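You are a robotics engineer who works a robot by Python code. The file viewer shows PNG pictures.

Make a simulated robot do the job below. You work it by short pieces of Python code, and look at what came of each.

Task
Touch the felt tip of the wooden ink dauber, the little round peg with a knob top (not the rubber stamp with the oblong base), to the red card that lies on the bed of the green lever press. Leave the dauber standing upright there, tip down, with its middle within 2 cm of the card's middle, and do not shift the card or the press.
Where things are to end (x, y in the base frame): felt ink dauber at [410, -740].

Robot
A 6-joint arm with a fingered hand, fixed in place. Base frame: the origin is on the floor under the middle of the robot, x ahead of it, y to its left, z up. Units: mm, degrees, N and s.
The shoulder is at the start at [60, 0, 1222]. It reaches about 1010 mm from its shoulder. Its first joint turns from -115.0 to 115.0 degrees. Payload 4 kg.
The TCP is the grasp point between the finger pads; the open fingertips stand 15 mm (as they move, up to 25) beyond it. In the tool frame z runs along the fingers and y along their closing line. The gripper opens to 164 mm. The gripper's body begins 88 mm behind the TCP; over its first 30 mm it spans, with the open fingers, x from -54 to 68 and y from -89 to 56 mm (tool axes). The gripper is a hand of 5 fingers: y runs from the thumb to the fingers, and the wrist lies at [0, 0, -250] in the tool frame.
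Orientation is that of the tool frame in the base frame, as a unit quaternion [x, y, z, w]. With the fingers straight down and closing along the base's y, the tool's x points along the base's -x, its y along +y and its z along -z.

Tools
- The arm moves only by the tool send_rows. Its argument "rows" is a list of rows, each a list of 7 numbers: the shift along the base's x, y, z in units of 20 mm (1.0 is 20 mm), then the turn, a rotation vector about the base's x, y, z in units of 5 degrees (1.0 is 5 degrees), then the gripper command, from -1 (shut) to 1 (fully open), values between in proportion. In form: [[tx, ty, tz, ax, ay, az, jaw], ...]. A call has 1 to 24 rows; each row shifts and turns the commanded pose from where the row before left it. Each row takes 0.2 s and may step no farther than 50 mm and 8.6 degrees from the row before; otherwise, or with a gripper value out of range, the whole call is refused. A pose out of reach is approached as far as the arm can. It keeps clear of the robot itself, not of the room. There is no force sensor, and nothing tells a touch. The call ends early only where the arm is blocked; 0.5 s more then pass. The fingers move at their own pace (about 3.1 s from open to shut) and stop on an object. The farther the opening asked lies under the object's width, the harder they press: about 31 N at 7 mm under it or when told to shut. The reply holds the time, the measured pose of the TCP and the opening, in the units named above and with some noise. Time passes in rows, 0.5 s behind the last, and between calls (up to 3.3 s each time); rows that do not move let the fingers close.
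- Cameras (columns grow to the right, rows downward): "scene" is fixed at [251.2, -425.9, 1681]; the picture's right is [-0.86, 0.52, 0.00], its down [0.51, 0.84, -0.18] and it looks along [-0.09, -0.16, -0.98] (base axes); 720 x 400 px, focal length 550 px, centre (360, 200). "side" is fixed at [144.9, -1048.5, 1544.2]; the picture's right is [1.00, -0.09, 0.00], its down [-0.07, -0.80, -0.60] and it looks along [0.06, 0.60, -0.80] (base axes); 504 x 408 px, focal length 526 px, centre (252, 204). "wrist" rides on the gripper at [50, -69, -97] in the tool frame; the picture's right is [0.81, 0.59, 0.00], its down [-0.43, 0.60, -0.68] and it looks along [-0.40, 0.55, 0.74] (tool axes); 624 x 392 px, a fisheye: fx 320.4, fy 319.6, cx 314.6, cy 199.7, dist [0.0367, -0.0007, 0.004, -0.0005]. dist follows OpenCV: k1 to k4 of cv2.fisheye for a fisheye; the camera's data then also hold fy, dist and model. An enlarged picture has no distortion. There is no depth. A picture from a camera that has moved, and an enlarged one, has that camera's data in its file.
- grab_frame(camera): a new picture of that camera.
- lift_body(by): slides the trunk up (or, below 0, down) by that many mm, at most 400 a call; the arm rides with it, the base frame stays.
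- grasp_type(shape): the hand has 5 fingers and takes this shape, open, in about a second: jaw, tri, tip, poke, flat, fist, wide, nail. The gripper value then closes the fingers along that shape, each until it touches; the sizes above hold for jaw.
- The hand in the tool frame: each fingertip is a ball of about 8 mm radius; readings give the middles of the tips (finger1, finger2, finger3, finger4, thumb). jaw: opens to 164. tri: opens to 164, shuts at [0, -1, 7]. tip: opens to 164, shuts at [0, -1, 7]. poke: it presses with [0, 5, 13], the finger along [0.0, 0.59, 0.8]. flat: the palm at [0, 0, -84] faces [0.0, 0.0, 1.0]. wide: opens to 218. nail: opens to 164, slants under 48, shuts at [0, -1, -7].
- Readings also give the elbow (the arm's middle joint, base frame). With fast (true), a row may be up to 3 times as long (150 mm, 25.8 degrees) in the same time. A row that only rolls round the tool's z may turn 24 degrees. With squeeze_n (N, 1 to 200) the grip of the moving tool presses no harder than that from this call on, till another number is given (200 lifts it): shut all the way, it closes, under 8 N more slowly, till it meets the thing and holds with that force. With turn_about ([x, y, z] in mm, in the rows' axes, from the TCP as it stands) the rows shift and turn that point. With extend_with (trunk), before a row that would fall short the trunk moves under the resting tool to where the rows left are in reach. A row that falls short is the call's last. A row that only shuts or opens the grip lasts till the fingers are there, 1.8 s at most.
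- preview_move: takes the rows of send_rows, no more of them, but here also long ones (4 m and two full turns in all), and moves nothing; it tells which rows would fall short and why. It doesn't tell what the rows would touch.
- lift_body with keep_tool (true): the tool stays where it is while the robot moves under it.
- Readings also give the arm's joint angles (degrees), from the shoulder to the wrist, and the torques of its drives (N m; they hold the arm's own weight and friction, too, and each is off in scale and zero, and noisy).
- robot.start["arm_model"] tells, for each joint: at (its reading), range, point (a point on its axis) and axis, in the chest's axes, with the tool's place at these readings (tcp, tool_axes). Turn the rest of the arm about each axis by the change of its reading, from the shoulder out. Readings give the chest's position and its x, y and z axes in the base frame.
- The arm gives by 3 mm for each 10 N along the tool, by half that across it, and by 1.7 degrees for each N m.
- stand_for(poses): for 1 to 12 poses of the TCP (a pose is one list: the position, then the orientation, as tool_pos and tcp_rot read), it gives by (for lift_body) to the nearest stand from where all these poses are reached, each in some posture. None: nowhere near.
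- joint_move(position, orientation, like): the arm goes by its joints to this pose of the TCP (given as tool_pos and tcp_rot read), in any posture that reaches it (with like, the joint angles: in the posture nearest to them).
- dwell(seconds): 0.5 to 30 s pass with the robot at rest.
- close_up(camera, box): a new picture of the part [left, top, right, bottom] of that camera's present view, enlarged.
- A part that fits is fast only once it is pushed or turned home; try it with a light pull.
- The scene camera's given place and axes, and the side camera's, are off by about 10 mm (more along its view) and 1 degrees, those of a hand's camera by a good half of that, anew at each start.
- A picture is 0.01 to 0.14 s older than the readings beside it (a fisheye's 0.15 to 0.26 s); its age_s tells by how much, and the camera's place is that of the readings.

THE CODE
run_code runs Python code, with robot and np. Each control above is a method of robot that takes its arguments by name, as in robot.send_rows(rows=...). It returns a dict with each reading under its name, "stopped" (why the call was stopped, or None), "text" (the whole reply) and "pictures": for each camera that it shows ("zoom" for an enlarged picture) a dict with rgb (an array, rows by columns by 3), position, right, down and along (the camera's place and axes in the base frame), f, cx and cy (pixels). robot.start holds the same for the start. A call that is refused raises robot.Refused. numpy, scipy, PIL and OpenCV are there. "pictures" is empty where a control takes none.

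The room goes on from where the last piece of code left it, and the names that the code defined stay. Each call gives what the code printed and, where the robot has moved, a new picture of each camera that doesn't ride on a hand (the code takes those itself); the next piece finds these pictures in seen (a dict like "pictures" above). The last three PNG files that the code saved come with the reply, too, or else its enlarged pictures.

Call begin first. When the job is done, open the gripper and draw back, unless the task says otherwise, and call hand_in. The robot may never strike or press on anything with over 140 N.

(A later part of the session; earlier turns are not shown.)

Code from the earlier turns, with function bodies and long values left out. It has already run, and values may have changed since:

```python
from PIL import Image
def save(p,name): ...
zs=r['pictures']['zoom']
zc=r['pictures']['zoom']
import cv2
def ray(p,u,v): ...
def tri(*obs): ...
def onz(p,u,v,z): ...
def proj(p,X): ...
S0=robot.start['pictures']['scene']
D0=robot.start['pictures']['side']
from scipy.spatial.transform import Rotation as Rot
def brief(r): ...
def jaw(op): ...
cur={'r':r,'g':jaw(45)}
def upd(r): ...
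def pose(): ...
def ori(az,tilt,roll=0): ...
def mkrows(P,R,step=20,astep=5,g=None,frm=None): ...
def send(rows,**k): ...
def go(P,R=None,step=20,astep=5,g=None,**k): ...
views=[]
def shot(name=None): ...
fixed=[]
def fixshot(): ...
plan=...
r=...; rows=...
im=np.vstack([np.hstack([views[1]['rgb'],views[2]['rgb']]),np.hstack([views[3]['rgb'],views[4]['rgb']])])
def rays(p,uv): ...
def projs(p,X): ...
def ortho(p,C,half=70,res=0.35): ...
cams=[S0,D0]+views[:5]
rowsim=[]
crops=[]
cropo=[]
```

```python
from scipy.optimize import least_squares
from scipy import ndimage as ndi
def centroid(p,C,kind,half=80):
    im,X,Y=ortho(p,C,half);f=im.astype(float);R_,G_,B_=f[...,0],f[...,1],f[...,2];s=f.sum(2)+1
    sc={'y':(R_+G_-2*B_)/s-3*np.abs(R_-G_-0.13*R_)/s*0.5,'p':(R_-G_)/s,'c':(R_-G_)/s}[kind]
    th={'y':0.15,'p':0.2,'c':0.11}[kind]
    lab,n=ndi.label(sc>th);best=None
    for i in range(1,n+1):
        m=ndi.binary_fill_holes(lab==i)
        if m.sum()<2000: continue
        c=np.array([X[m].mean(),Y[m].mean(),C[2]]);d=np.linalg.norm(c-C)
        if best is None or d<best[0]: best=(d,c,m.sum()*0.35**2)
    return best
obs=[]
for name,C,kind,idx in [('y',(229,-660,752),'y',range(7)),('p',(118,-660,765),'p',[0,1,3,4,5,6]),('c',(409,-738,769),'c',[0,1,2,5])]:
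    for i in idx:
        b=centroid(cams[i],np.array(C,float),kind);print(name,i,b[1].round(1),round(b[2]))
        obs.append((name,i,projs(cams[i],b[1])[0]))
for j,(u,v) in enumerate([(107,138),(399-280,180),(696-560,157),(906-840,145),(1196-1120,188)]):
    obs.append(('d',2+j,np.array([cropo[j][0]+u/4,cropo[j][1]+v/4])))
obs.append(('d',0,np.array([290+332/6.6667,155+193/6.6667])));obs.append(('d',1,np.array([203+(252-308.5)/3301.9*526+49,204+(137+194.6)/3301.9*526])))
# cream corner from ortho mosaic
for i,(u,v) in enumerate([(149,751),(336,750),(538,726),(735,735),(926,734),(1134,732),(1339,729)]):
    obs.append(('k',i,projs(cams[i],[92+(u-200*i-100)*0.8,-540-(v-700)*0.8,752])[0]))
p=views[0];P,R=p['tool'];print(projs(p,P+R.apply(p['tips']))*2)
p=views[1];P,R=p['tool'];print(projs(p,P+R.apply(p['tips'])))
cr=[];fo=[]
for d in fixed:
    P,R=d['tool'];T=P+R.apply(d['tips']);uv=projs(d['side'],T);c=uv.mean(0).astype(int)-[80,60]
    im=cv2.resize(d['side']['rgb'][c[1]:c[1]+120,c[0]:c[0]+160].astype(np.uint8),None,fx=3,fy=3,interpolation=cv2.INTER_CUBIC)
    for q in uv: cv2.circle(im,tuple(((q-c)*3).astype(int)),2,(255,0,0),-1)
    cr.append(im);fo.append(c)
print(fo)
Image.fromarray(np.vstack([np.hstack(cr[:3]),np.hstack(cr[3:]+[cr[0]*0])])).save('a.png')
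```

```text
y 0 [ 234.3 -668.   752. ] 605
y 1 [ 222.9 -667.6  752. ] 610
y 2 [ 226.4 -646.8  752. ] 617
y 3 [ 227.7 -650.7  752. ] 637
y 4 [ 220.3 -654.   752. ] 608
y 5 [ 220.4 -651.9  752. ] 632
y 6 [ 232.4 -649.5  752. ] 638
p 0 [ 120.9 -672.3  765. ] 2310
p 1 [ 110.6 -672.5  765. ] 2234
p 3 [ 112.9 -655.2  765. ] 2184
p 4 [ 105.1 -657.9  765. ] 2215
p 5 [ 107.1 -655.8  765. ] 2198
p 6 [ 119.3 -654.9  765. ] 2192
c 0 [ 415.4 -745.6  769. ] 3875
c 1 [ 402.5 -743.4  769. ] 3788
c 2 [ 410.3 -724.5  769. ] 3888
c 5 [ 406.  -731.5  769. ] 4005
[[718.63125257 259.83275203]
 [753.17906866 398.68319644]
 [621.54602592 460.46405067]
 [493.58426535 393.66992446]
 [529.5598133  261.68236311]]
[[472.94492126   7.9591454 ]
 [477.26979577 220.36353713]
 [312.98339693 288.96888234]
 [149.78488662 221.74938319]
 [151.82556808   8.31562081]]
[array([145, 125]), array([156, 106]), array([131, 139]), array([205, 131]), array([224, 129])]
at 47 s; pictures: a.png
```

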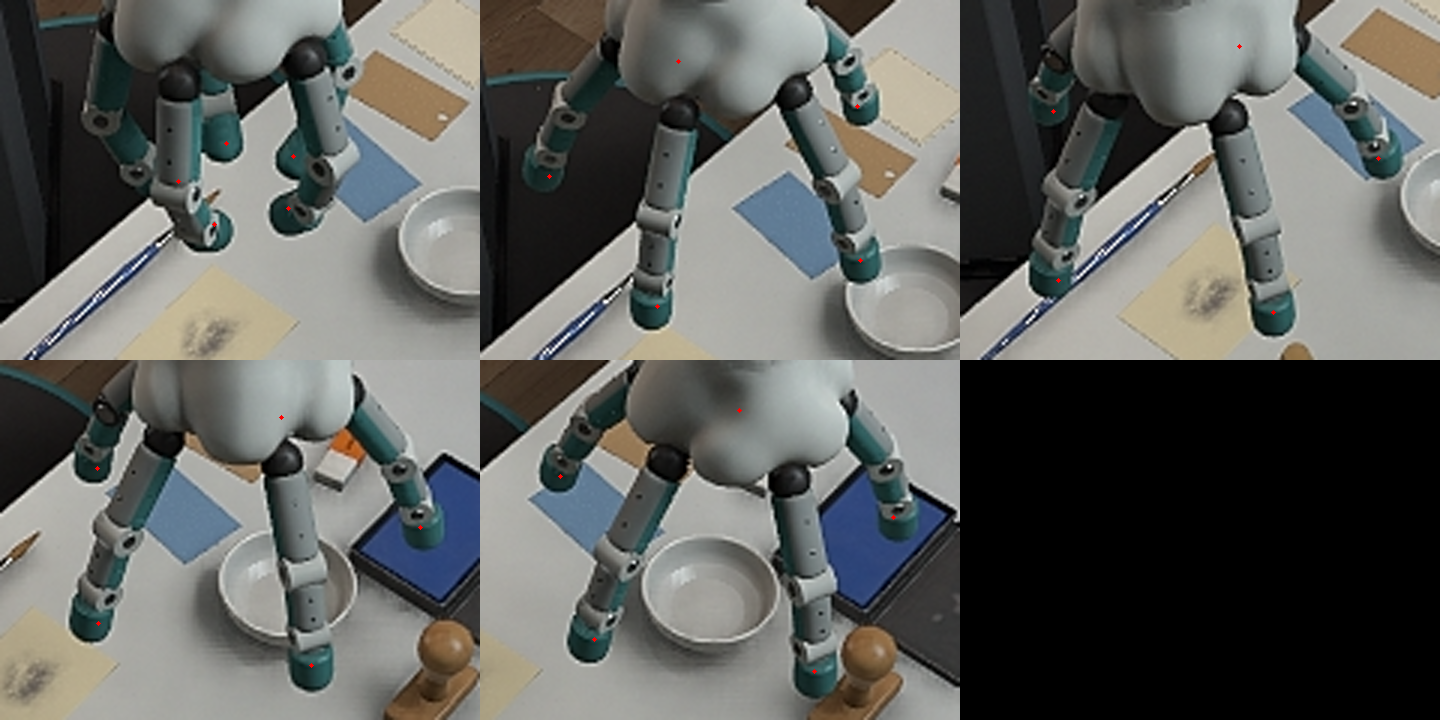

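```python
def corr(p,c):
    # c: 3 shifts (right,down,along) mm, 3 turns deg in camera axes
    A=np.c_[p['right'],p['down'],p['along']]; q=dict(p)
    q['position']=np.array(p['position'])+A@c[:3]
    B=A@Rot.from_rotvec(np.radians(c[3:6])).as_matrix()
    q['right'],q['down'],q['along']=B.T; return q
tipobs=[] # (camera dict, which, 3D, uv, sigma)
sv={0:{0:(295,156),1:(289,214),2:(213,230),4:(224,140)},
    1:{0:(862,105),1:(861,263),2:(651,308),3:(543,171)},
    2:{0:(1383,160),1:(1274,314),2:(1051,276),3:(1047,105)},
    3:{0:(424,528),1:(311,668),2:(90,620),3:(93,463)},
    4:{0:(898,520),1:(814,677),2:(588,641),3:(558,471)}}
for k,dd in sv.items():
    P,R=fixed[k]['tool'];T=P+R.apply(fixed[k]['tips'])
    for j,(u,v) in dd.items():
        tipobs.append((D0,1,T[j],fo[k]+np.array([u-480*(k%3),v-360*(k//3)])/3,1.5))
names=['y','p','c','d','k'];X0={'y':(229,-660,752),'p':(118,-660,765),'c':(409,-738,769),'d':(177,-600,809),'k':(120,-575,752)}
def solve(obs,tipobs,cams,verbose=True):
    nw=len(cams)-2
    def unpack(x): return x[:18].reshape(3,6),{n:x[18+3*i:21+3*i] for i,n in enumerate(names)},x[18+3*len(names):].reshape(nw,6)
    def res(x):
        c,X,e=unpack(x);out=[]
        cc=[corr(p,c[i] if i<2 else c[2]+e[i-2]) for i,p in enumerate(cams)]
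        for n,i,uv in obs: out+=list((projs(cc[i],X[n])[0]-uv)/(0.35 if i<2 else 0.6))
        for p,w,T,uv,s in tipobs: out+=list((projs(corr(p,c[w]),T)[0]-uv)/s)
        out+=list((c[:2]/[10,10,20,1,1,1]).ravel())+list(c[2]/[6,6,14,.7,.7,.7])+list((e/[.5,.5,.5,.15,.15,.15]).ravel())
        out+=[(X['y'][2]-X['k'][2])/0.3]
        return np.array(out)
    x0=np.r_[np.zeros(18),np.concatenate([X0[n] for n in names]),np.zeros(6*nw)]
    s=least_squares(res,x0,loss='soft_l1',f_scale=2);c,X,e=unpack(s.x)
    sd=np.sqrt(np.diag(np.linalg.inv(s.jac.T@s.jac)));cs,Xs,_=unpack(sd)
    if verbose:
        print('cost',s.cost,len(s.fun));print(c.round(2));print(cs.round(2))
        for n in names: print(n,X[n].round(1),Xs[n].round(1))
        print(np.round(s.fun[:2*len(obs)],1))
    return c,X
cal,XX=solve(obs,tipobs,cams)
p=corr(views[0],cal[2]);P,R=p['tool'];print(projs(p,P+R.apply(p['tips']))*2)
p=corr(views[1],cal[2]);P,R=p['tool'];print(projs(p,P+R.apply(p['tips'])))
```

```text
cost 806.1199159870404 151
[[ 6.84 -0.16 -1.91 -0.26  0.15 -1.08]
 [12.98 10.77 -5.23  0.79 -0.77 -1.67]
 [ 3.73  2.45 14.56  0.53  0.62  0.04]]
[[6.98 6.9  5.4  0.42 0.43 0.33]
 [6.   7.01 4.96 0.5  0.42 0.29]
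 [1.56 2.26 1.51 0.33 0.31 0.28]]
y [ 230.3 -660.7  741.7] [1.1 1.1 2.9]
p [ 115.2 -668.1  750.7] [1.2 1.2 2.8]
c [ 413.6 -734.3  763.5] [2.1 1.7 3.2]
d [ 175.9 -598.1  800.3] [0.9 1.  2.4]
k [ 123.7 -575.   741.7] [1.1 1.1 2.9]
[-0.2  0.2  0.1 -0.3  0.3 -0.1 -0.4  0.6 -0.3 -0.3  0.4  0.4 -0.3  0.2
 -0.1  0.7 -1.2  0.1  0.5  0.1 -0.2  0.3  0.6  0.1 -0.3  0.  -0.1 -0.1
 -0.3  0.1 -0.3 -0.3  0.5  0.4  0.5 -0.3  0.3  0.5 -1.1 -0.7  0.7 -0.1
 -0.5  0.7  0.3  0.1  0.8  0.1  0.2 -1.   0.2  0.1 -0.4  0.9 -0.8 -4.2
  2.2  1.4 -7.1 -0.7  1.6 -1.4]
[[700.91456916 231.73491637]
 [741.89419391 392.05574364]
 [596.86250701 461.59073082]
 [453.10345078 386.57484646]
 [487.34667413 234.97493413]]
[[477.20347015 -22.46916311]
 [481.51891142 219.76792288]
 [303.1038241  294.76765273]
 [125.51911558 221.28129582]
 [119.45956261 -17.71279156]]
at 47 s; pictures: none, as the robot has not moved
```

```python
for p,w,T,uv,s in tipobs: print(T.round(0),uv.round(1),projs(p,T)[0].round(1),projs(corr(p,cal[w]),T)[0].round(1))
```

```text
[ 177. -556.  953.] [243.3 177. ] [242.8 177.1] [242.  176.9]
[ 172. -592.  959.] [241.3 196.3] [241.1 194.4] [239.5 193.7]
[ 137. -598.  959.] [216.  201.7] [216.4 199.8] [214.8 198.3]
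[ 145. -541.  950.] [219.7 171.7] [220.7 172.8] [220.3 172.1]
[ 249. -456.  918.] [283.3 141. ] [281.8 141.4] [282.7 143.3]
[ 237. -561.  917.] [283.  193.7] [282.7 192.7] [281.5 193.7]
[ 133. -581.  917.] [213.  208.7] [215.1 208.3] [213.8 207.1]
[  81. -491.  917.] [177. 163.] [179.1 164.7] [180.  163.3]
[ 153. -476.  918.] [272.  192.3] [224.1 154.3] [224.9 154.4]
[ 219. -559.  918.] [235.7 243.7] [270.6 191.9] [269.5 192.6]
[ 159. -646.  919.] [161.3 231. ] [235.6 243.2] [232.6 242. ]
[  58. -619.  918.] [160. 174.] [163.8 232.7] [162.  229.5]
[ 274. -476.  917.] [346.3 187. ] [298.9 150. ] [299.3 152.3]
[ 331. -565.  925.] [308.7 233.7] [345.  186.8] [343.6 189.6]
[ 262. -646.  930.] [235.  217.7] [308.9 232.7] [305.7 233.6]
[ 165. -608.  924.] [236.  165.3] [237.7 218.8] [235.7 218. ]
[ 359. -556.  923.] [363.3 182.3] [361.7 181.4] [360.5 184.8]
[ 301. -645.  923.] [335.3 234.7] [335.5 232.7] [332.4 234.6]
[ 200. -617.  923.] [260.  222.7] [262.2 222.1] [259.9 221.9]
[ 193. -512.  923.] [250. 166.] [251.  167.8] [250.9 168.4]
at 47 s; pictures: none, as the robot has not moved
```

```python
sv[2]={k+1:v for k,v in sv[2].items()};sv[3]={k+1:v for k,v in sv[3].items()}
tipobs=[]
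for k,dd in sv.items():
    P,R=fixed[k]['tool'];T=P+R.apply(fixed[k]['tips'])
    for j,(u,v) in dd.items():
        tipobs.append((D0,1,T[j],fo[k]+np.array([u-480*(k%3),v-360*(k//3)])/3,1.5))
obs=[o for o in obs if not (o[0]=='k' and o[1] in (4,5))]
cal,XX=solve(obs,tipobs,cams)
# dauber profile (height below the top, radius)
prof=[(0,6.5),(9,9.5),(36,4.7),(44,12.5),(48,12.5),(58,12)]
def overlay(p,top,axis=(0,0,1),prof=prof,scale=1,off=(0,0),im=None,col=(255,0,0)):
    if im is None: im=np.ascontiguousarray(p['rgb'].astype(np.uint8)).copy()
    a=np.array(axis,float);a/=np.linalg.norm(a);e1=np.cross(a,[0,1,0]);e1/=np.linalg.norm(e1);e2=np.cross(a,e1)
    th=np.linspace(0,2*np.pi,36,endpoint=False)
    for h,r in prof:
        X=np.array(top)-a*h+r*(np.outer(np.cos(th),e1)+np.outer(np.sin(th),e2))
        for q in (projs(p,X)-off)*scale: 
            if 0<=q[0]<im.shape[1] and 0<=q[1]<im.shape[0]: im[int(q[1]),int(q[0])]=col
    return im
a=overlay(corr(zs,cal[1]),XX['d'])[90:310,170:340];b=overlay(corr(zc,cal[0]),XX['d'])[110:330,250:420]
Image.fromarray(np.hstack([a,b])).resize((340*4,880),Image.NEAREST).save('a.png')
```

```text
cost 25.009772891109144 147
[[ 7.23  1.18 10.22 -0.22  0.15 -0.43]
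 [ 0.22 -3.32  9.93 -0.24  0.06 -0.99]
 [ 3.83 -1.13 17.7   0.24  0.26  0.42]]
[[6.98 6.9  4.66 0.43 0.43 0.3 ]
 [5.08 5.81 3.62 0.43 0.37 0.23]
 [1.48 2.17 1.34 0.32 0.28 0.28]]
y [ 228.2 -659.9  741. ] [1.  1.  2.6]
p [ 114.5 -665.7  750.4] [1.  1.1 2.6]
c [ 408.6 -734.7  762.6] [1.8 1.5 3. ]
d [ 175.1 -597.3  798.5] [0.8 0.9 2.2]
k [ 123.9 -574.2  741.1] [1.  1.1 2.6]
[-0.3  0.3  0.5 -0.6  0.3 -0.3 -0.5  0.7  0.   0.1 -0.   0.2 -0.4  0.8
 -0.   0.8 -0.7  0.4  0.4  0.1  0.3  0.5 -0.3  0.2 -0.6 -0.2 -0.1 -0.2
  0.2 -0.2 -0.3 -0.  -0.  -0.1  0.2 -0.7  0.4  0.6 -0.1 -0.4 -0.  -0.1
 -0.4  1.   0.4  0.3  0.7  0.9  0.1 -1.2 -0.5 -0.5 -0.4  0.8 -0.2 -4.
  2.1 -1.3]
at 47 s; pictures: a.png
```

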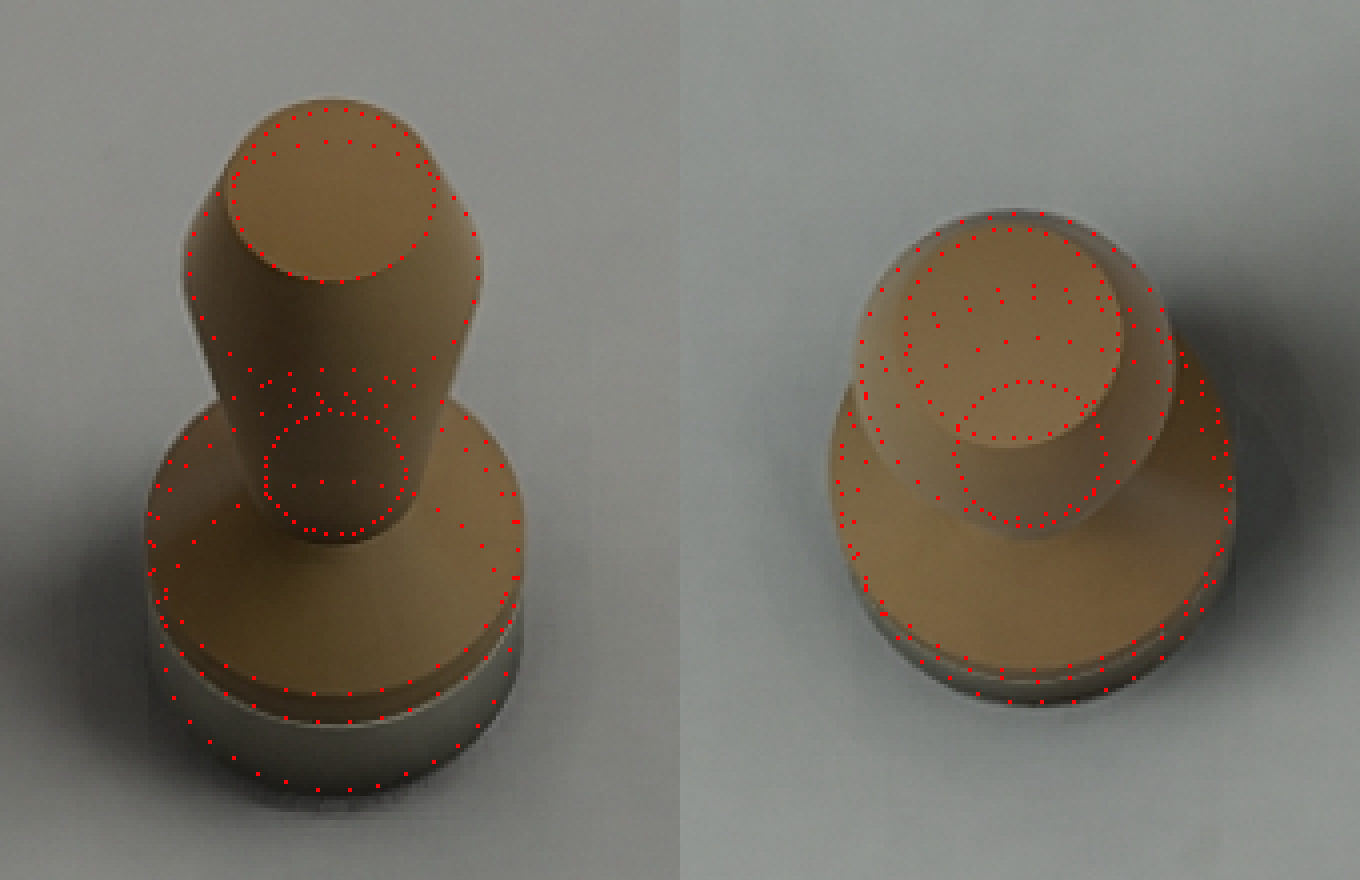

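```python
prof=[(0,7),(9,10),(36,5.5),(44,13),(48,13),(58,12.7)]
r=send([[0,0,0,0,0,0,jaw(60)]]*2)
Rg=ori(-79,22)
def tcp_for(G,R): return np.array(G,float)-R.apply([0,0,6.5])
G=XX['d']-[0,0,10]
rows=mkrows(tcp_for(G,Rg)+[0,0,110],Rg,15,4); print(robot.preview_move(rows=rows)['text'])
r=send(rows); brief(r); shot(); fixshot()
r=go(tcp_for(G,Rg)+[0,0,60],Rg,10); brief(r); p=shot(); fixshot()
def wzoom(box): 
    z=robot.close_up(camera='wrist',box=box)['pictures']['zoom']; return z
ims=[]
for p in views[-2:]:
    q=corr(p,cal[2]);im=cv2.resize(p['rgb'].astype(np.uint8),None,fx=2,fy=2,interpolation=cv2.INTER_CUBIC)
    im=overlay(q,XX['d'],prof=prof,scale=2,im=im);P,R=p['tool']
    for uv in projs(q,P+R.apply(p['tips']))*2: cv2.circle(im,tuple(uv.astype(int)),3,(255,255,0),-1)
    ims.append(im[:,300:1000])
Image.fromarray(np.hstack(ims)).save('a.png')
```

```text
every row is in reach
fingertips at the last pose, as now bent (base frame): [[210.0, -580.0, 895.0], [203.0, -620.0, 911.0], [160.0, -629.0, 911.0], [139.0, -592.0, 896.0], [169.0, -562.0, 885.0]]
t 51.9 pos [175.7, -594.9, 904.5] rot [0.978, 0.093, 0.016, 0.188] open 60.2 stopped None 
 tips [[35.9, -11.1, 6.8], [22.0, 30.0, 5.8], [-21.7, 31.0, 6.2], [-35.7, -12.2, 5.7], [-0.2, -37.5, 7.1]] 
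 q [79.0, 21.9, 0.0, 105.8, -0.4, 30.4, 0.4]
t 54.5 pos [174.6, -594.0, 853.6] rot [0.978, 0.092, 0.019, 0.189] open 60.2 stopped None 
 tips [[35.9, -11.1, 6.8], [22.0, 30.0, 5.8], [-21.7, 31.0, 6.2], [-35.7, -12.2, 5.7], [-0.2, -37.5, 7.1]] 
 q [79.1, 26.9, 0.0, 107.2, 0.3, 24.0, -0.2]
at 56 s; pictures: scene, side, a.png
```

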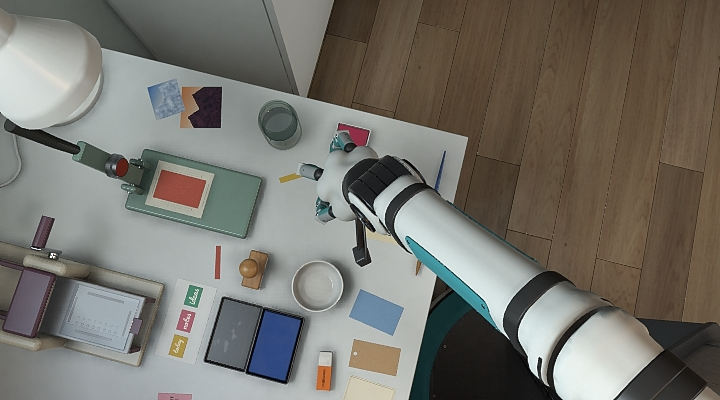

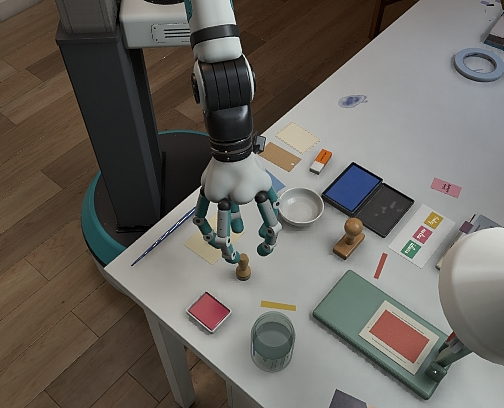

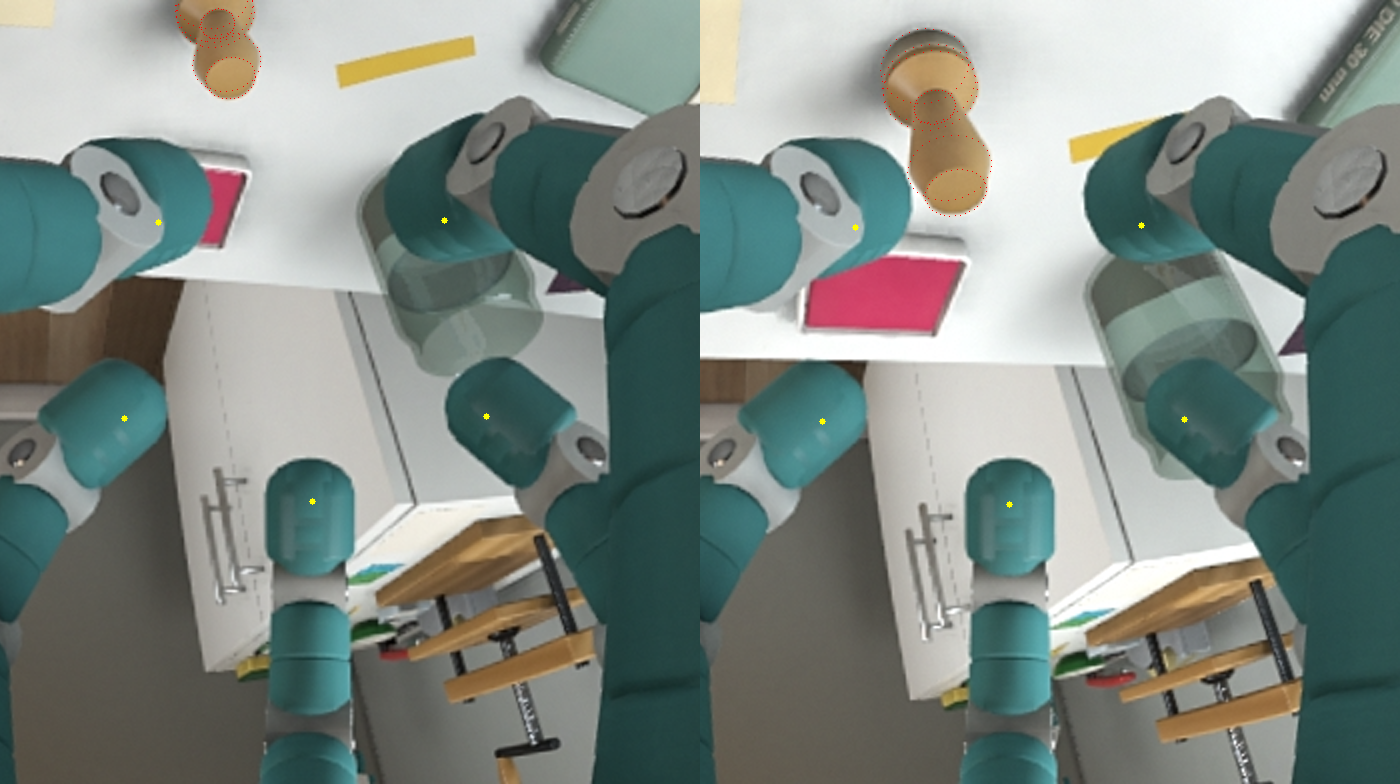

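```python
from scipy.optimize import minimize
def sil(p,top,axis,box,sc,prof=prof,nring=5):
    a=np.array(axis,float);a/=np.linalg.norm(a);e1=np.cross(a,[0,1,0]);e1/=np.linalg.norm(e1);e2=np.cross(a,e1)
    th=np.linspace(0,2*np.pi,32,endpoint=False);C=np.outer(np.cos(th),e1)+np.outer(np.sin(th),e2)
    rings=[(projs(p,np.array(top)-a*h+r*C)-box[:2])*sc-0.5 for h,r in prof[:nring]]
    m=np.zeros(((box[3]-box[1])*sc,(box[2]-box[0])*sc),np.uint8)
    for A,B in zip(rings,rings[1:]):
        h=cv2.convexHull((np.vstack([A,B])*16).round().astype(np.int32));cv2.fillConvexPoly(m,h,255,cv2.LINE_AA,4)
    return m/255.
def wood(p,box,sc):
    f=cv2.resize(p['rgb'][box[1]:box[3],box[0]:box[2]].astype(np.float32),None,fx=sc,fy=sc,interpolation=cv2.INTER_CUBIC)
    s=(f[...,0]-f[...,2])/(f.sum(2)+1);return np.clip((s-0.04)/0.08,0,1)*(f[...,1]>f[...,2])
def fitshift(p,top):
    uv=projs(p,[top,top-[0,0,48]]);box=np.r_[np.maximum(uv.min(0)-32,0),uv.max(0)+32].astype(int);W=wood(p,box,4)
    def f(x): 
        q=dict(p);q['cx']=p['cx']+x[0];q['cy']=p['cy']+x[1];return ((sil(q,top,(0,0,1),box,4)-W)**2).sum()
    s=minimize(f,[0,0],method='Nelder-Mead',options=dict(initial_simplex=[[0,0],[1.5,0],[0,1.5]],xatol=.02,fatol=.5));return s.x,uv[0]+s.x
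cams=[S0,D0]+views[:7]
obs=[o for o in obs if not (o[0]=='d' and o[1]>=2) and not (o[0]=='k' and o[1]==2)]
for i in range(2,9):
    s,uv=fitshift(corr(cams[i],cal[2]),XX['d']);print(i,s.round(2));obs.append(('d',i,uv))
b=centroid(corr(cams[7],cal[2]),XX['y'],'y');print(b);obs.append(('y',7,projs(corr(cams[7],cal[2]),b[1])[0]))
b=centroid(corr(cams[8],cal[2]),XX['p'],'p');print(b)
cal,XX=solve(obs,tipobs,cams)
```

```text
2 [0.4  0.54]
3 [0.06 0.38]
4 [-0.05 -0.44]
5 [ 0.99 -0.18]
6 [-0.15 -0.98]
7 [ 0.   -0.23]
8 [ 0.1  -0.82]
(np.float64(0.6911181233323284), array([ 227.7483735 , -659.44299165,  740.95802482]), np.float64(618.1349999999999))
(np.float64(1.5437313694371837), array([ 114.92564428, -667.18100684,  750.3524402 ]), np.float64(1931.2124999999996))
cost 23.382153222370533 163
[[ 6.48  1.9   9.55 -0.18  0.21 -0.34]
 [ 1.12 -4.32  9.65 -0.32 -0.   -0.95]
 [ 3.5  -0.95 17.91  0.32  0.26  0.59]]
[[6.9  6.91 4.63 0.43 0.43 0.29]
 [5.08 5.71 3.61 0.42 0.36 0.22]
 [1.37 1.96 1.19 0.26 0.25 0.26]]
y [ 228.1 -660.   740.4] [0.9 1.  2.2]
p [ 114.2 -665.6  749.7] [1.  1.  2.2]
c [ 408.4 -735.   762.6] [1.7 1.4 2.5]
d [ 175.1 -597.1  798.2] [0.8 0.8 1.9]
k [ 123.5 -574.2  740.6] [1.  1.1 2.2]
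[-0.3  0.3  0.5 -0.6  0.  -0.1 -0.4  0.6  0.1 -0.1 -0.1  0.2 -0.5  0.7
 -0.1  0.9 -0.7  0.5  0.6  0.1  0.3  0.3 -0.3  0.3 -0.6 -0.2 -0.1 -0.3
  0.1 -0.2 -0.4 -0.2  0.1  0.   0.3  0.4  1.   0.6  0.2 -1.7 -0.6 -0.4
 -0.3 -3.4  2.1 -0.6  0.1 -0.1  0.1  0.5 -0.1 -0.  -0.1 -0.3 -0.2  0.5
 -0.3 -0.1  0.   0.1  0.3  0.1]
at 56 s; pictures: none, as the robot has not moved
```

```python
def meanpose(n=4):
    ps=[];qs=[]
    for i in range(n):
        r=upd(robot.dwell(seconds=0.5));ps.append(r['tool_pos']);qs.append(r['tcp_rot'])
    P=np.mean(ps,0);R=Rot.from_quat(qs).mean();cur['r']=dict(r,tool_pos=list(P.round(2)),tcp_rot=list(R.as_quat()));return P,R
G=XX['d']-[0,0,10]
meanpose();r=go(tcp_for(G,Rg)+[0,0,25],Rg,7);meanpose()
r=go(tcp_for(G,Rg),Rg,5);P,R=meanpose();brief(cur['r']);print('err',P-tcp_for(G,Rg),np.degrees((R*Rg.inv()).as_rotvec()))
def look(top=None,axis=(0,0,1),wbox=[220,60,400,280],half=(45,36)):
    P,R=pose();tips=P+R.apply(cur['r']['fingertips']);out={}
    z=wzoom(wbox);q=corr(robot.grab_frame(camera='wrist')['pictures']['wrist'],cal[2])
    # the enlarged picture may look along other axes: carry the mount correction over in the base frame
    w=robot.grab_frame(camera='wrist')['pictures']['wrist'];wc=corr(w,cal[2])
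    dR=np.c_[wc['right'],wc['down'],wc['along']]@np.c_[w['right'],w['down'],w['along']].T
    zq=dict(z);zq['position']=np.array(z['position'])+wc['position']-w['position']
    for k in ['right','down','along']: zq[k]=dR@np.array(z[k])
    out['wz']=zq;out['w']=wc
    c=projs(corr(D0,cal[1]),P-[0,0,15])[0];s=robot.close_up(camera='side',box=[int(c[0]-half[0]),int(c[1]-half[1]),int(c[0]+half[0]),int(c[1]+half[1])])['pictures']['zoom'];out['s']=corr(s,cal[1])
    for key,name in [('wz','a.png'),('s','b.png')]:
        q=out[key];im=cv2.resize(q['rgb'].astype(np.uint8),None,fx=2,fy=2,interpolation=cv2.INTER_CUBIC)
        if top is not None: im=overlay(q,top,axis,prof=prof,scale=2,im=im)
        for uv in projs(q,tips)*2: cv2.circle(im,tuple(uv.astype(int)),3,(255,255,0),-1)
        Image.fromarray(im).save(name)
    return out
o=look(XX['d'])
```

```text
t 64.6 pos [np.float64(175.0), np.float64(-595.2), np.float64(793.45)] rot [np.float64(0.9770654655793641), np.float64(0.09600643264648825), np.float64(0.020001340134685044), np.float64(0.18901266427277366)] open 60.2 stopped None 
 tips [[35.9, -11.1, 6.8], [22.0, 30.0, 5.8], [-21.7, 31.0, 6.2], [-35.7, -12.2, 5.7], [-0.2, -37.5, 7.1]] 
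 q [79.1, 33.3, 0.0, 107.5, 1.2, 17.4, -1.4]
err [ 0.3695841  -0.48092556 -0.78368903] [ 0.11629155 -0.14018377  0.25482939]
at 65 s; pictures: scene, side, a.png, b.png
```

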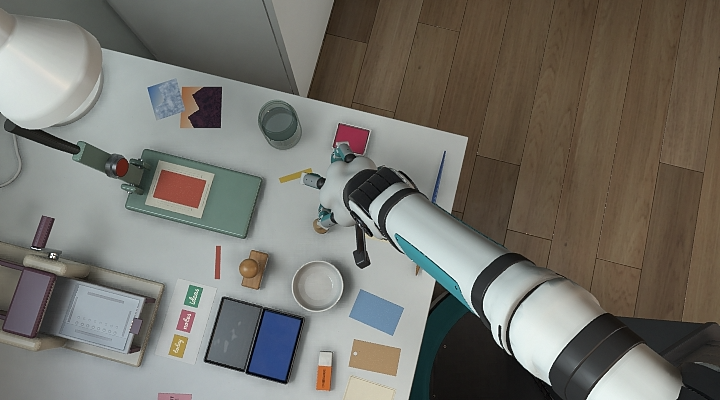

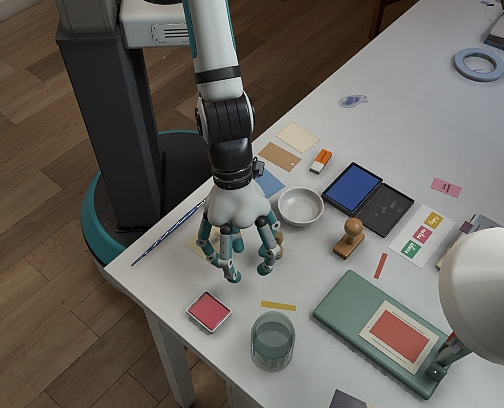

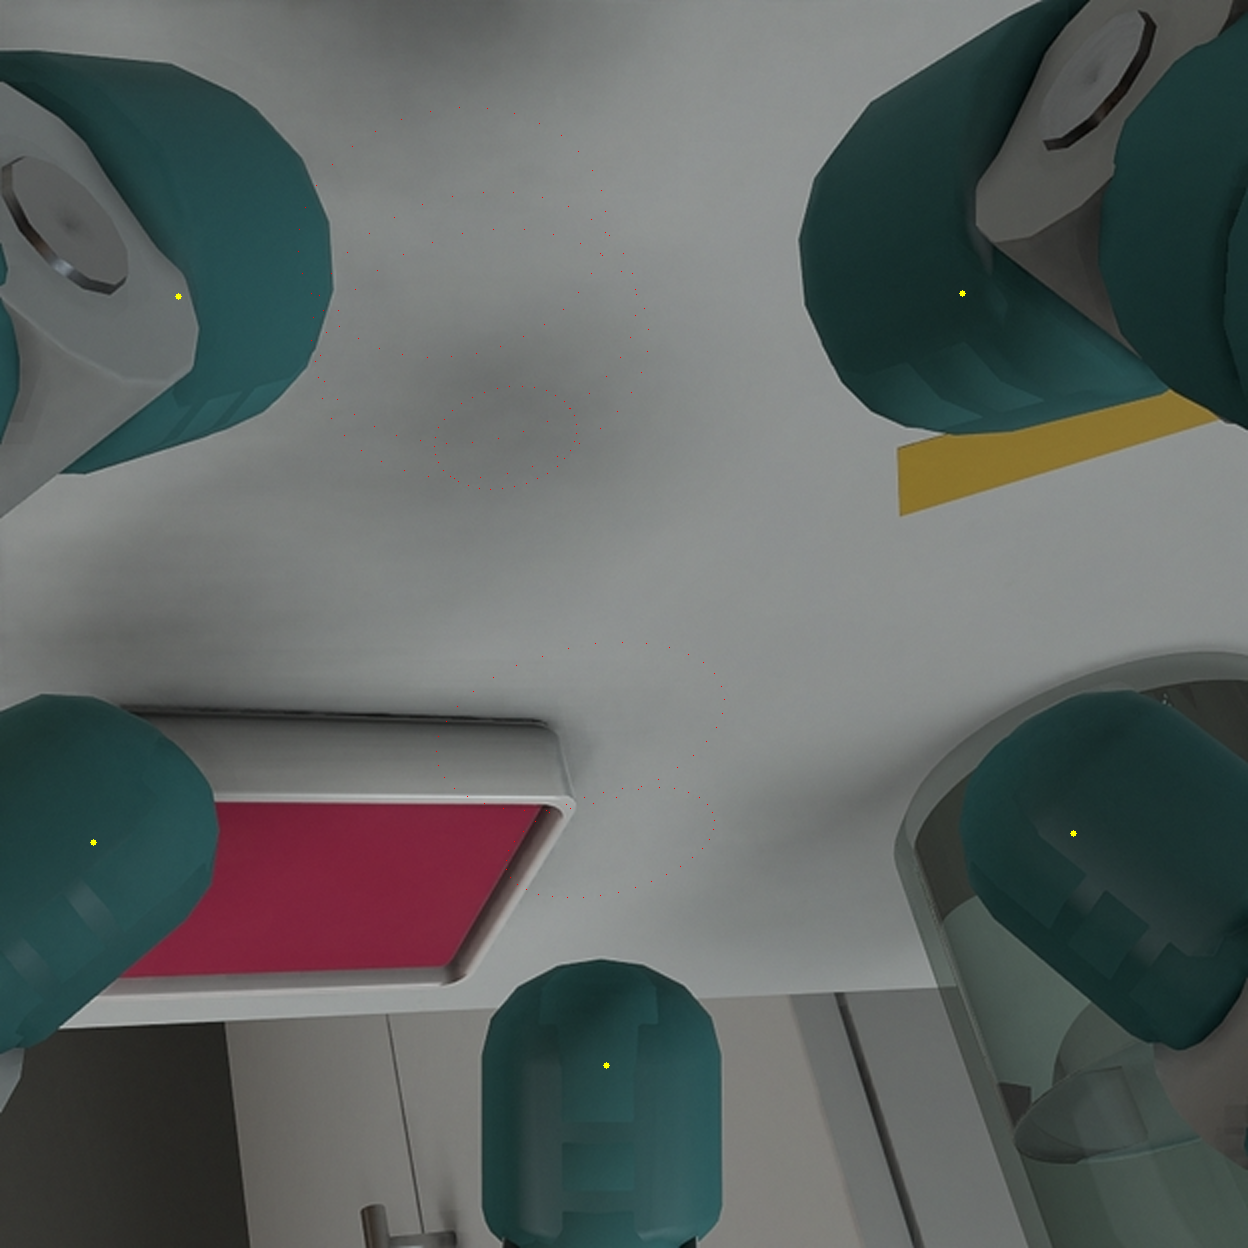

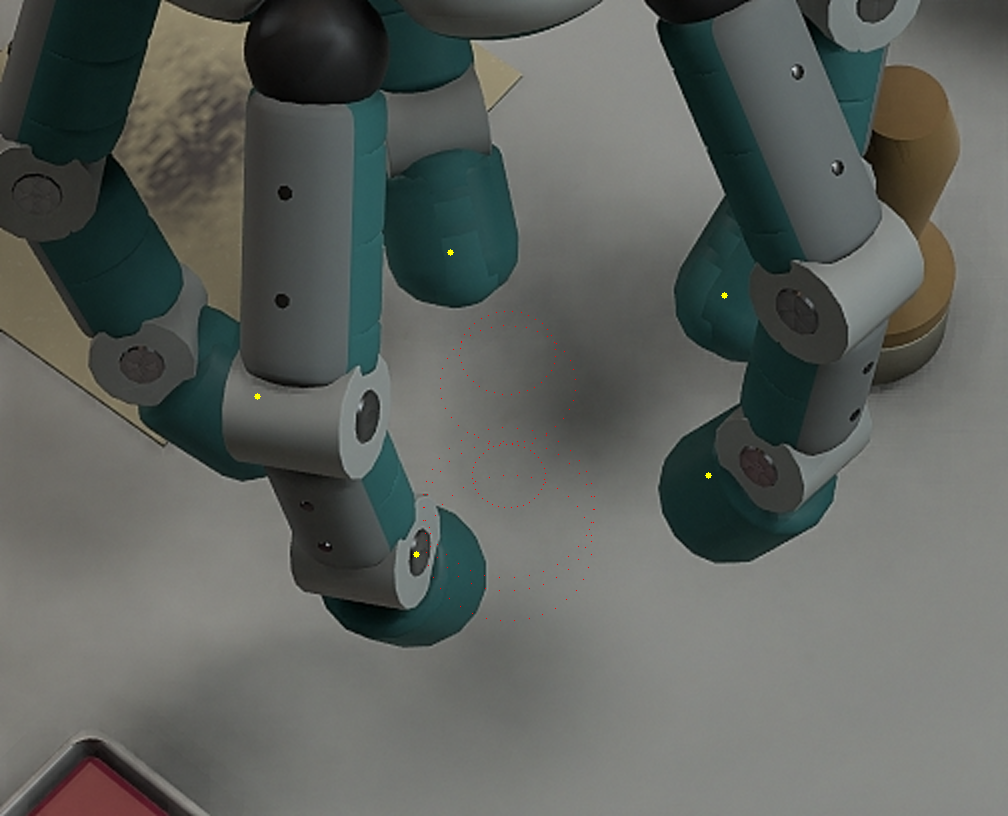

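```python
print('from side',onz(o['s'],908/2,103/2,798.2))
P,R=pose();print('tips',(P+R.apply(cur['r']['fingertips'])).round(1))
z=robot.close_up(camera='scene',box=[260,185,380,255])['pictures']['zoom'];save(z,'a.png')
w=robot.grab_frame(camera='wrist')['pictures']['wrist'];Image.fromarray(w['rgb'].astype(np.uint8)).resize((1248,784),Image.BICUBIC).save('b.png')
sc=robot.grab_frame(camera='scene')['pictures']['scene'];sd=robot.grab_frame(camera='side')['pictures']['side']
d1=np.abs(sc['rgb'].astype(float)-S0['rgb']).sum(2);d2=np.abs(sd['rgb'].astype(float)-D0['rgb']).sum(2)
Image.fromarray(np.clip(np.hstack([d1,d2[:400]])*2,0,255).astype(np.uint8)).save('c.png')
```

```text
from side [ 238.1 -558.1  798.2]
tips [[ 208.7 -580.6  783.1]
 [ 202.4 -620.3  799.3]
 [ 159.8 -629.9  799.2]
 [ 138.2 -593.1  783.5]
 [ 168.6 -563.7  772.9]]
at 65 s; pictures: a.png, b.png, c.png
```

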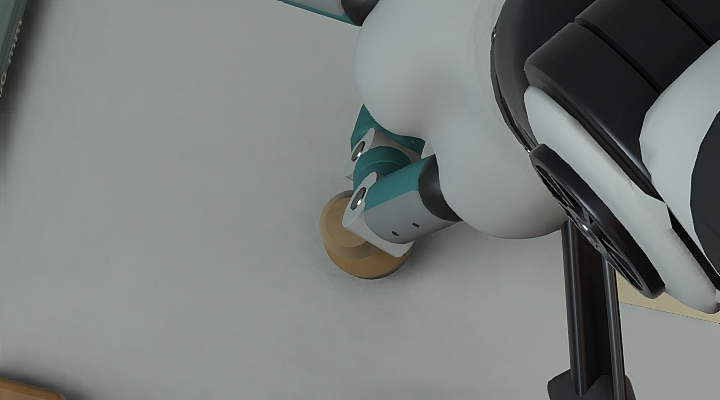

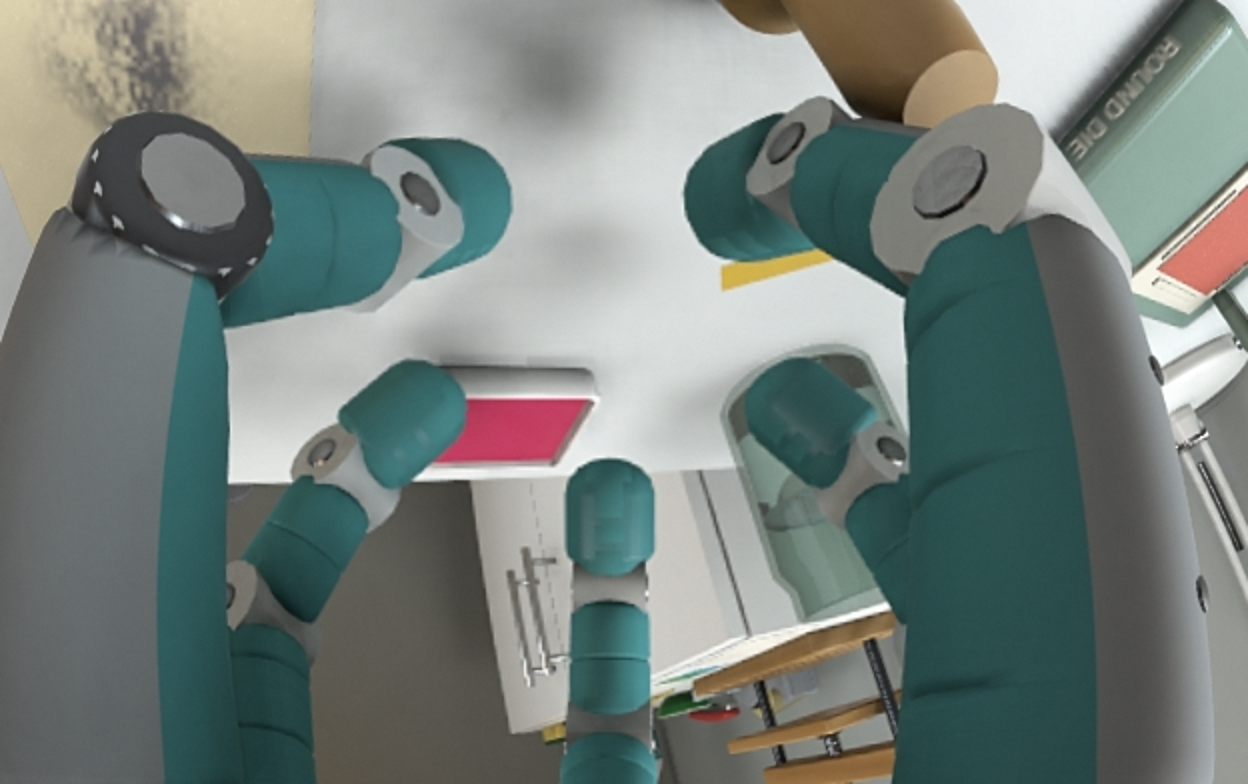

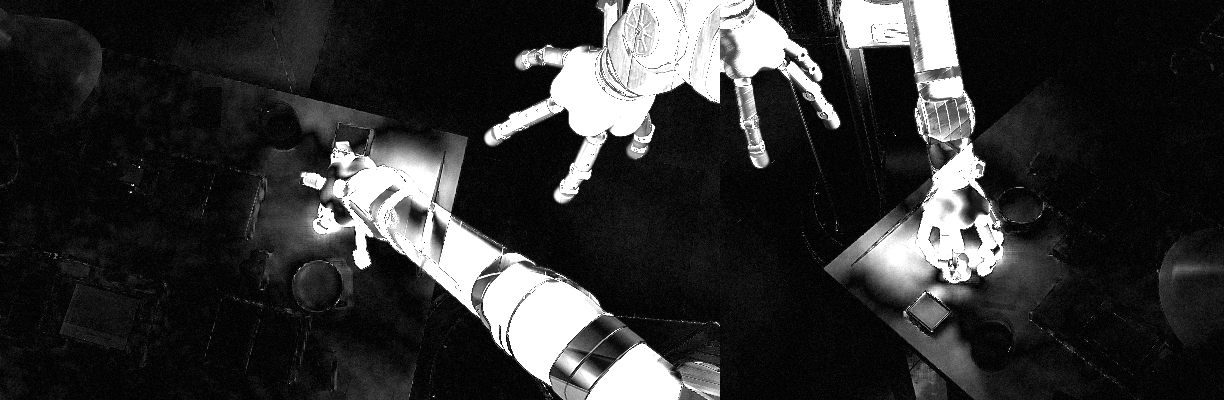

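```python
P,R=pose()
r=go(P+[-10,-5,20],Rg,5)
r=go(P+[-10,-5,90],Rg,12);brief(r)
T=np.array([238.1,-558.1,798.2])
Rg=ori(-72,22)
r=go(tcp_for(T-[0,0,10],Rg)+[0,0,90],Rg,12,3);meanpose()
r=go(tcp_for(T-[0,0,10],Rg)+[0,0,55],Rg,8,3);meanpose();brief(cur['r'])
p=shot();meanpose();q=corr(p,cal[2]);s,uv=fitshift(q,T);print('shift px',s,onz(q,*uv,798.2))
o=look(T,wbox=[220,0,400,180],half=(50,50))
```

```text
t 67.6 pos [163.4, -597.9, 884.0] rot [0.977, 0.093, 0.018, 0.191] open 60.2 stopped None 
 tips [[35.9, -11.1, 6.8], [22.0, 30.0, 5.8], [-21.7, 31.0, 6.2], [-35.7, -12.2, 5.7], [-0.2, -37.5, 7.1]] 
 q [80.3, 24.1, 0.0, 106.3, 0.7, 27.4, -1.7]
t 75.1 pos [np.float64(237.1), np.float64(-554.4), np.float64(849.55)] rot [np.float64(0.9695231119145619), np.float64(0.1539242878709717), np.float64(0.031984267609552565), np.float64(0.18790757220612128)] open 60.2 stopped None 
 tips [[35.9, -11.1, 6.8], [22.0, 30.0, 5.8], [-21.7, 31.0, 6.2], [-35.7, -12.2, 5.7], [-0.2, -37.5, 7.1]] 
 q [72.6, 24.4, 0.0, 111.9, 1.3, 21.8, -1.8]
shift px [-3.79005236  4.96913127] [ 235.5 -560.   798.2]
at 78 s; pictures: scene, side, a.png, b.png
```

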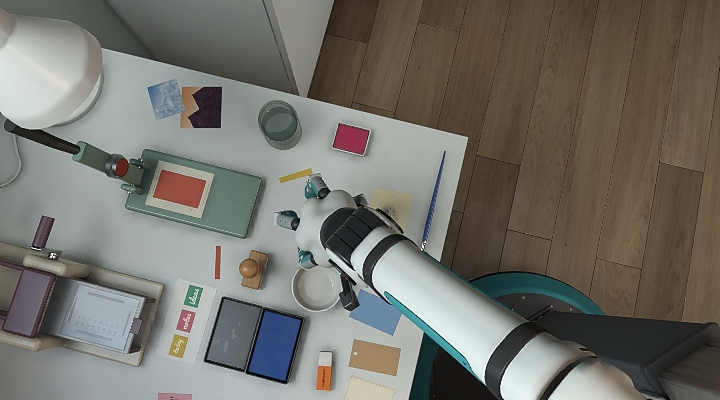

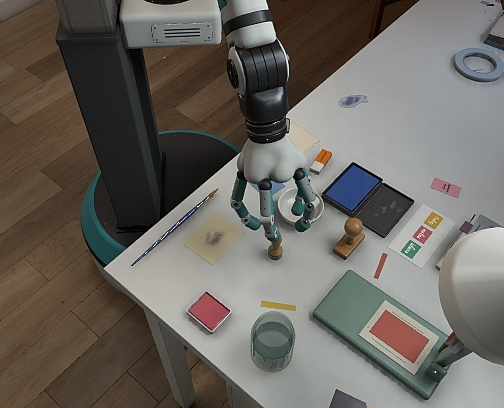

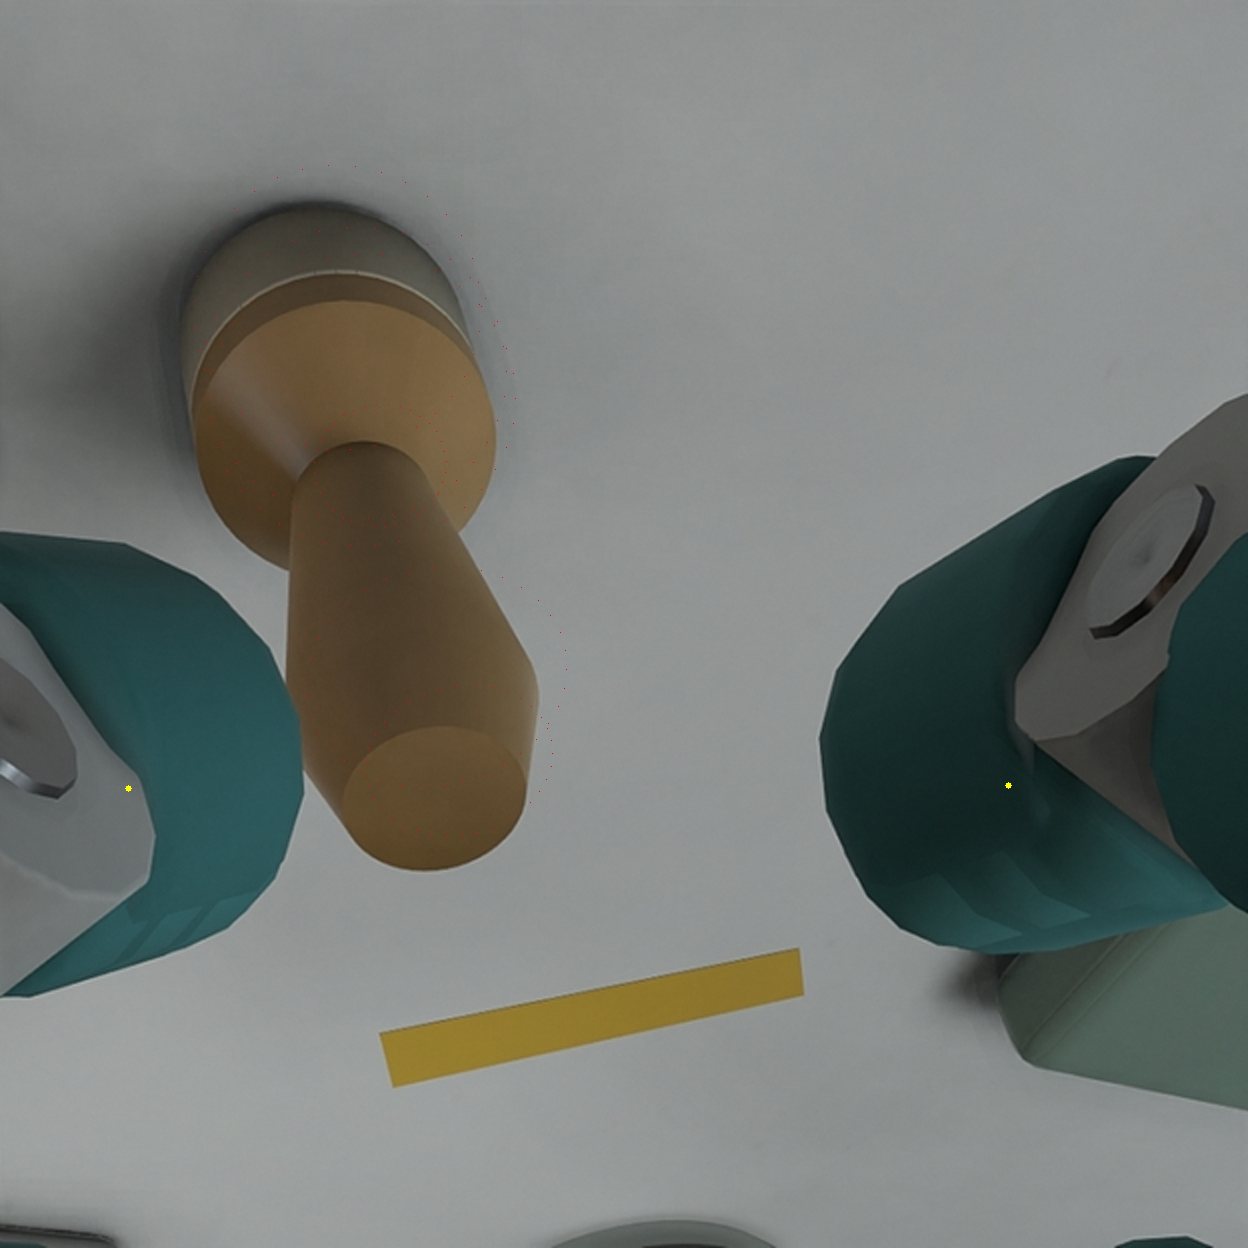

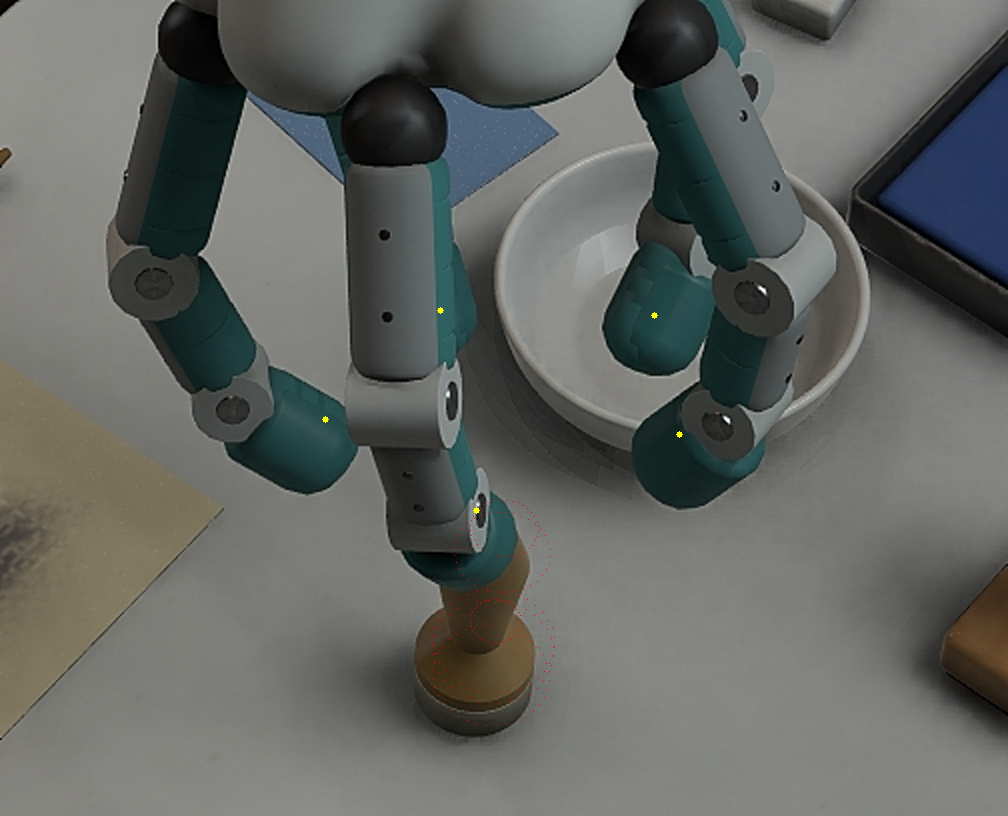

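```python
Sc,Dc=corr(S0,cal[0]),corr(D0,cal[1])
print('bowl rim centre',tri((Sc,317.5,285.5),(Dc,301,205)))
print('side: base wood centre',onz(o['s'],475/2,657/2,798.2-44))
T=np.array([235.5,-560.0,798.2])
for h in [38,22]:
    r=go(tcp_for(T-[0,0,10],Rg)+[0,0,h],Rg,6,3);meanpose(2)
    p=shot();q=corr(p,cal[2]);meanpose(2);s,uv=fitshift(q,T);print(h,'shift px',s.round(1),onz(q,*uv,798.2))
    if np.abs(s).max()>5: break
o=look(T,wbox=[210,40,410,240],half=(45,40))
```

```text
bowl rim centre (array([ 289. , -476.5,  767.6]), [0.0, 0.0])
side: base wood centre [ 233.6 -561.8  754.2]
38 shift px [-3.2  0.3] [ 234.3 -559.5  798.2]
22 shift px [-3.7  0.9] [ 234.1 -559.8  798.2]
at 86 s; pictures: scene, side, a.png, b.png
```

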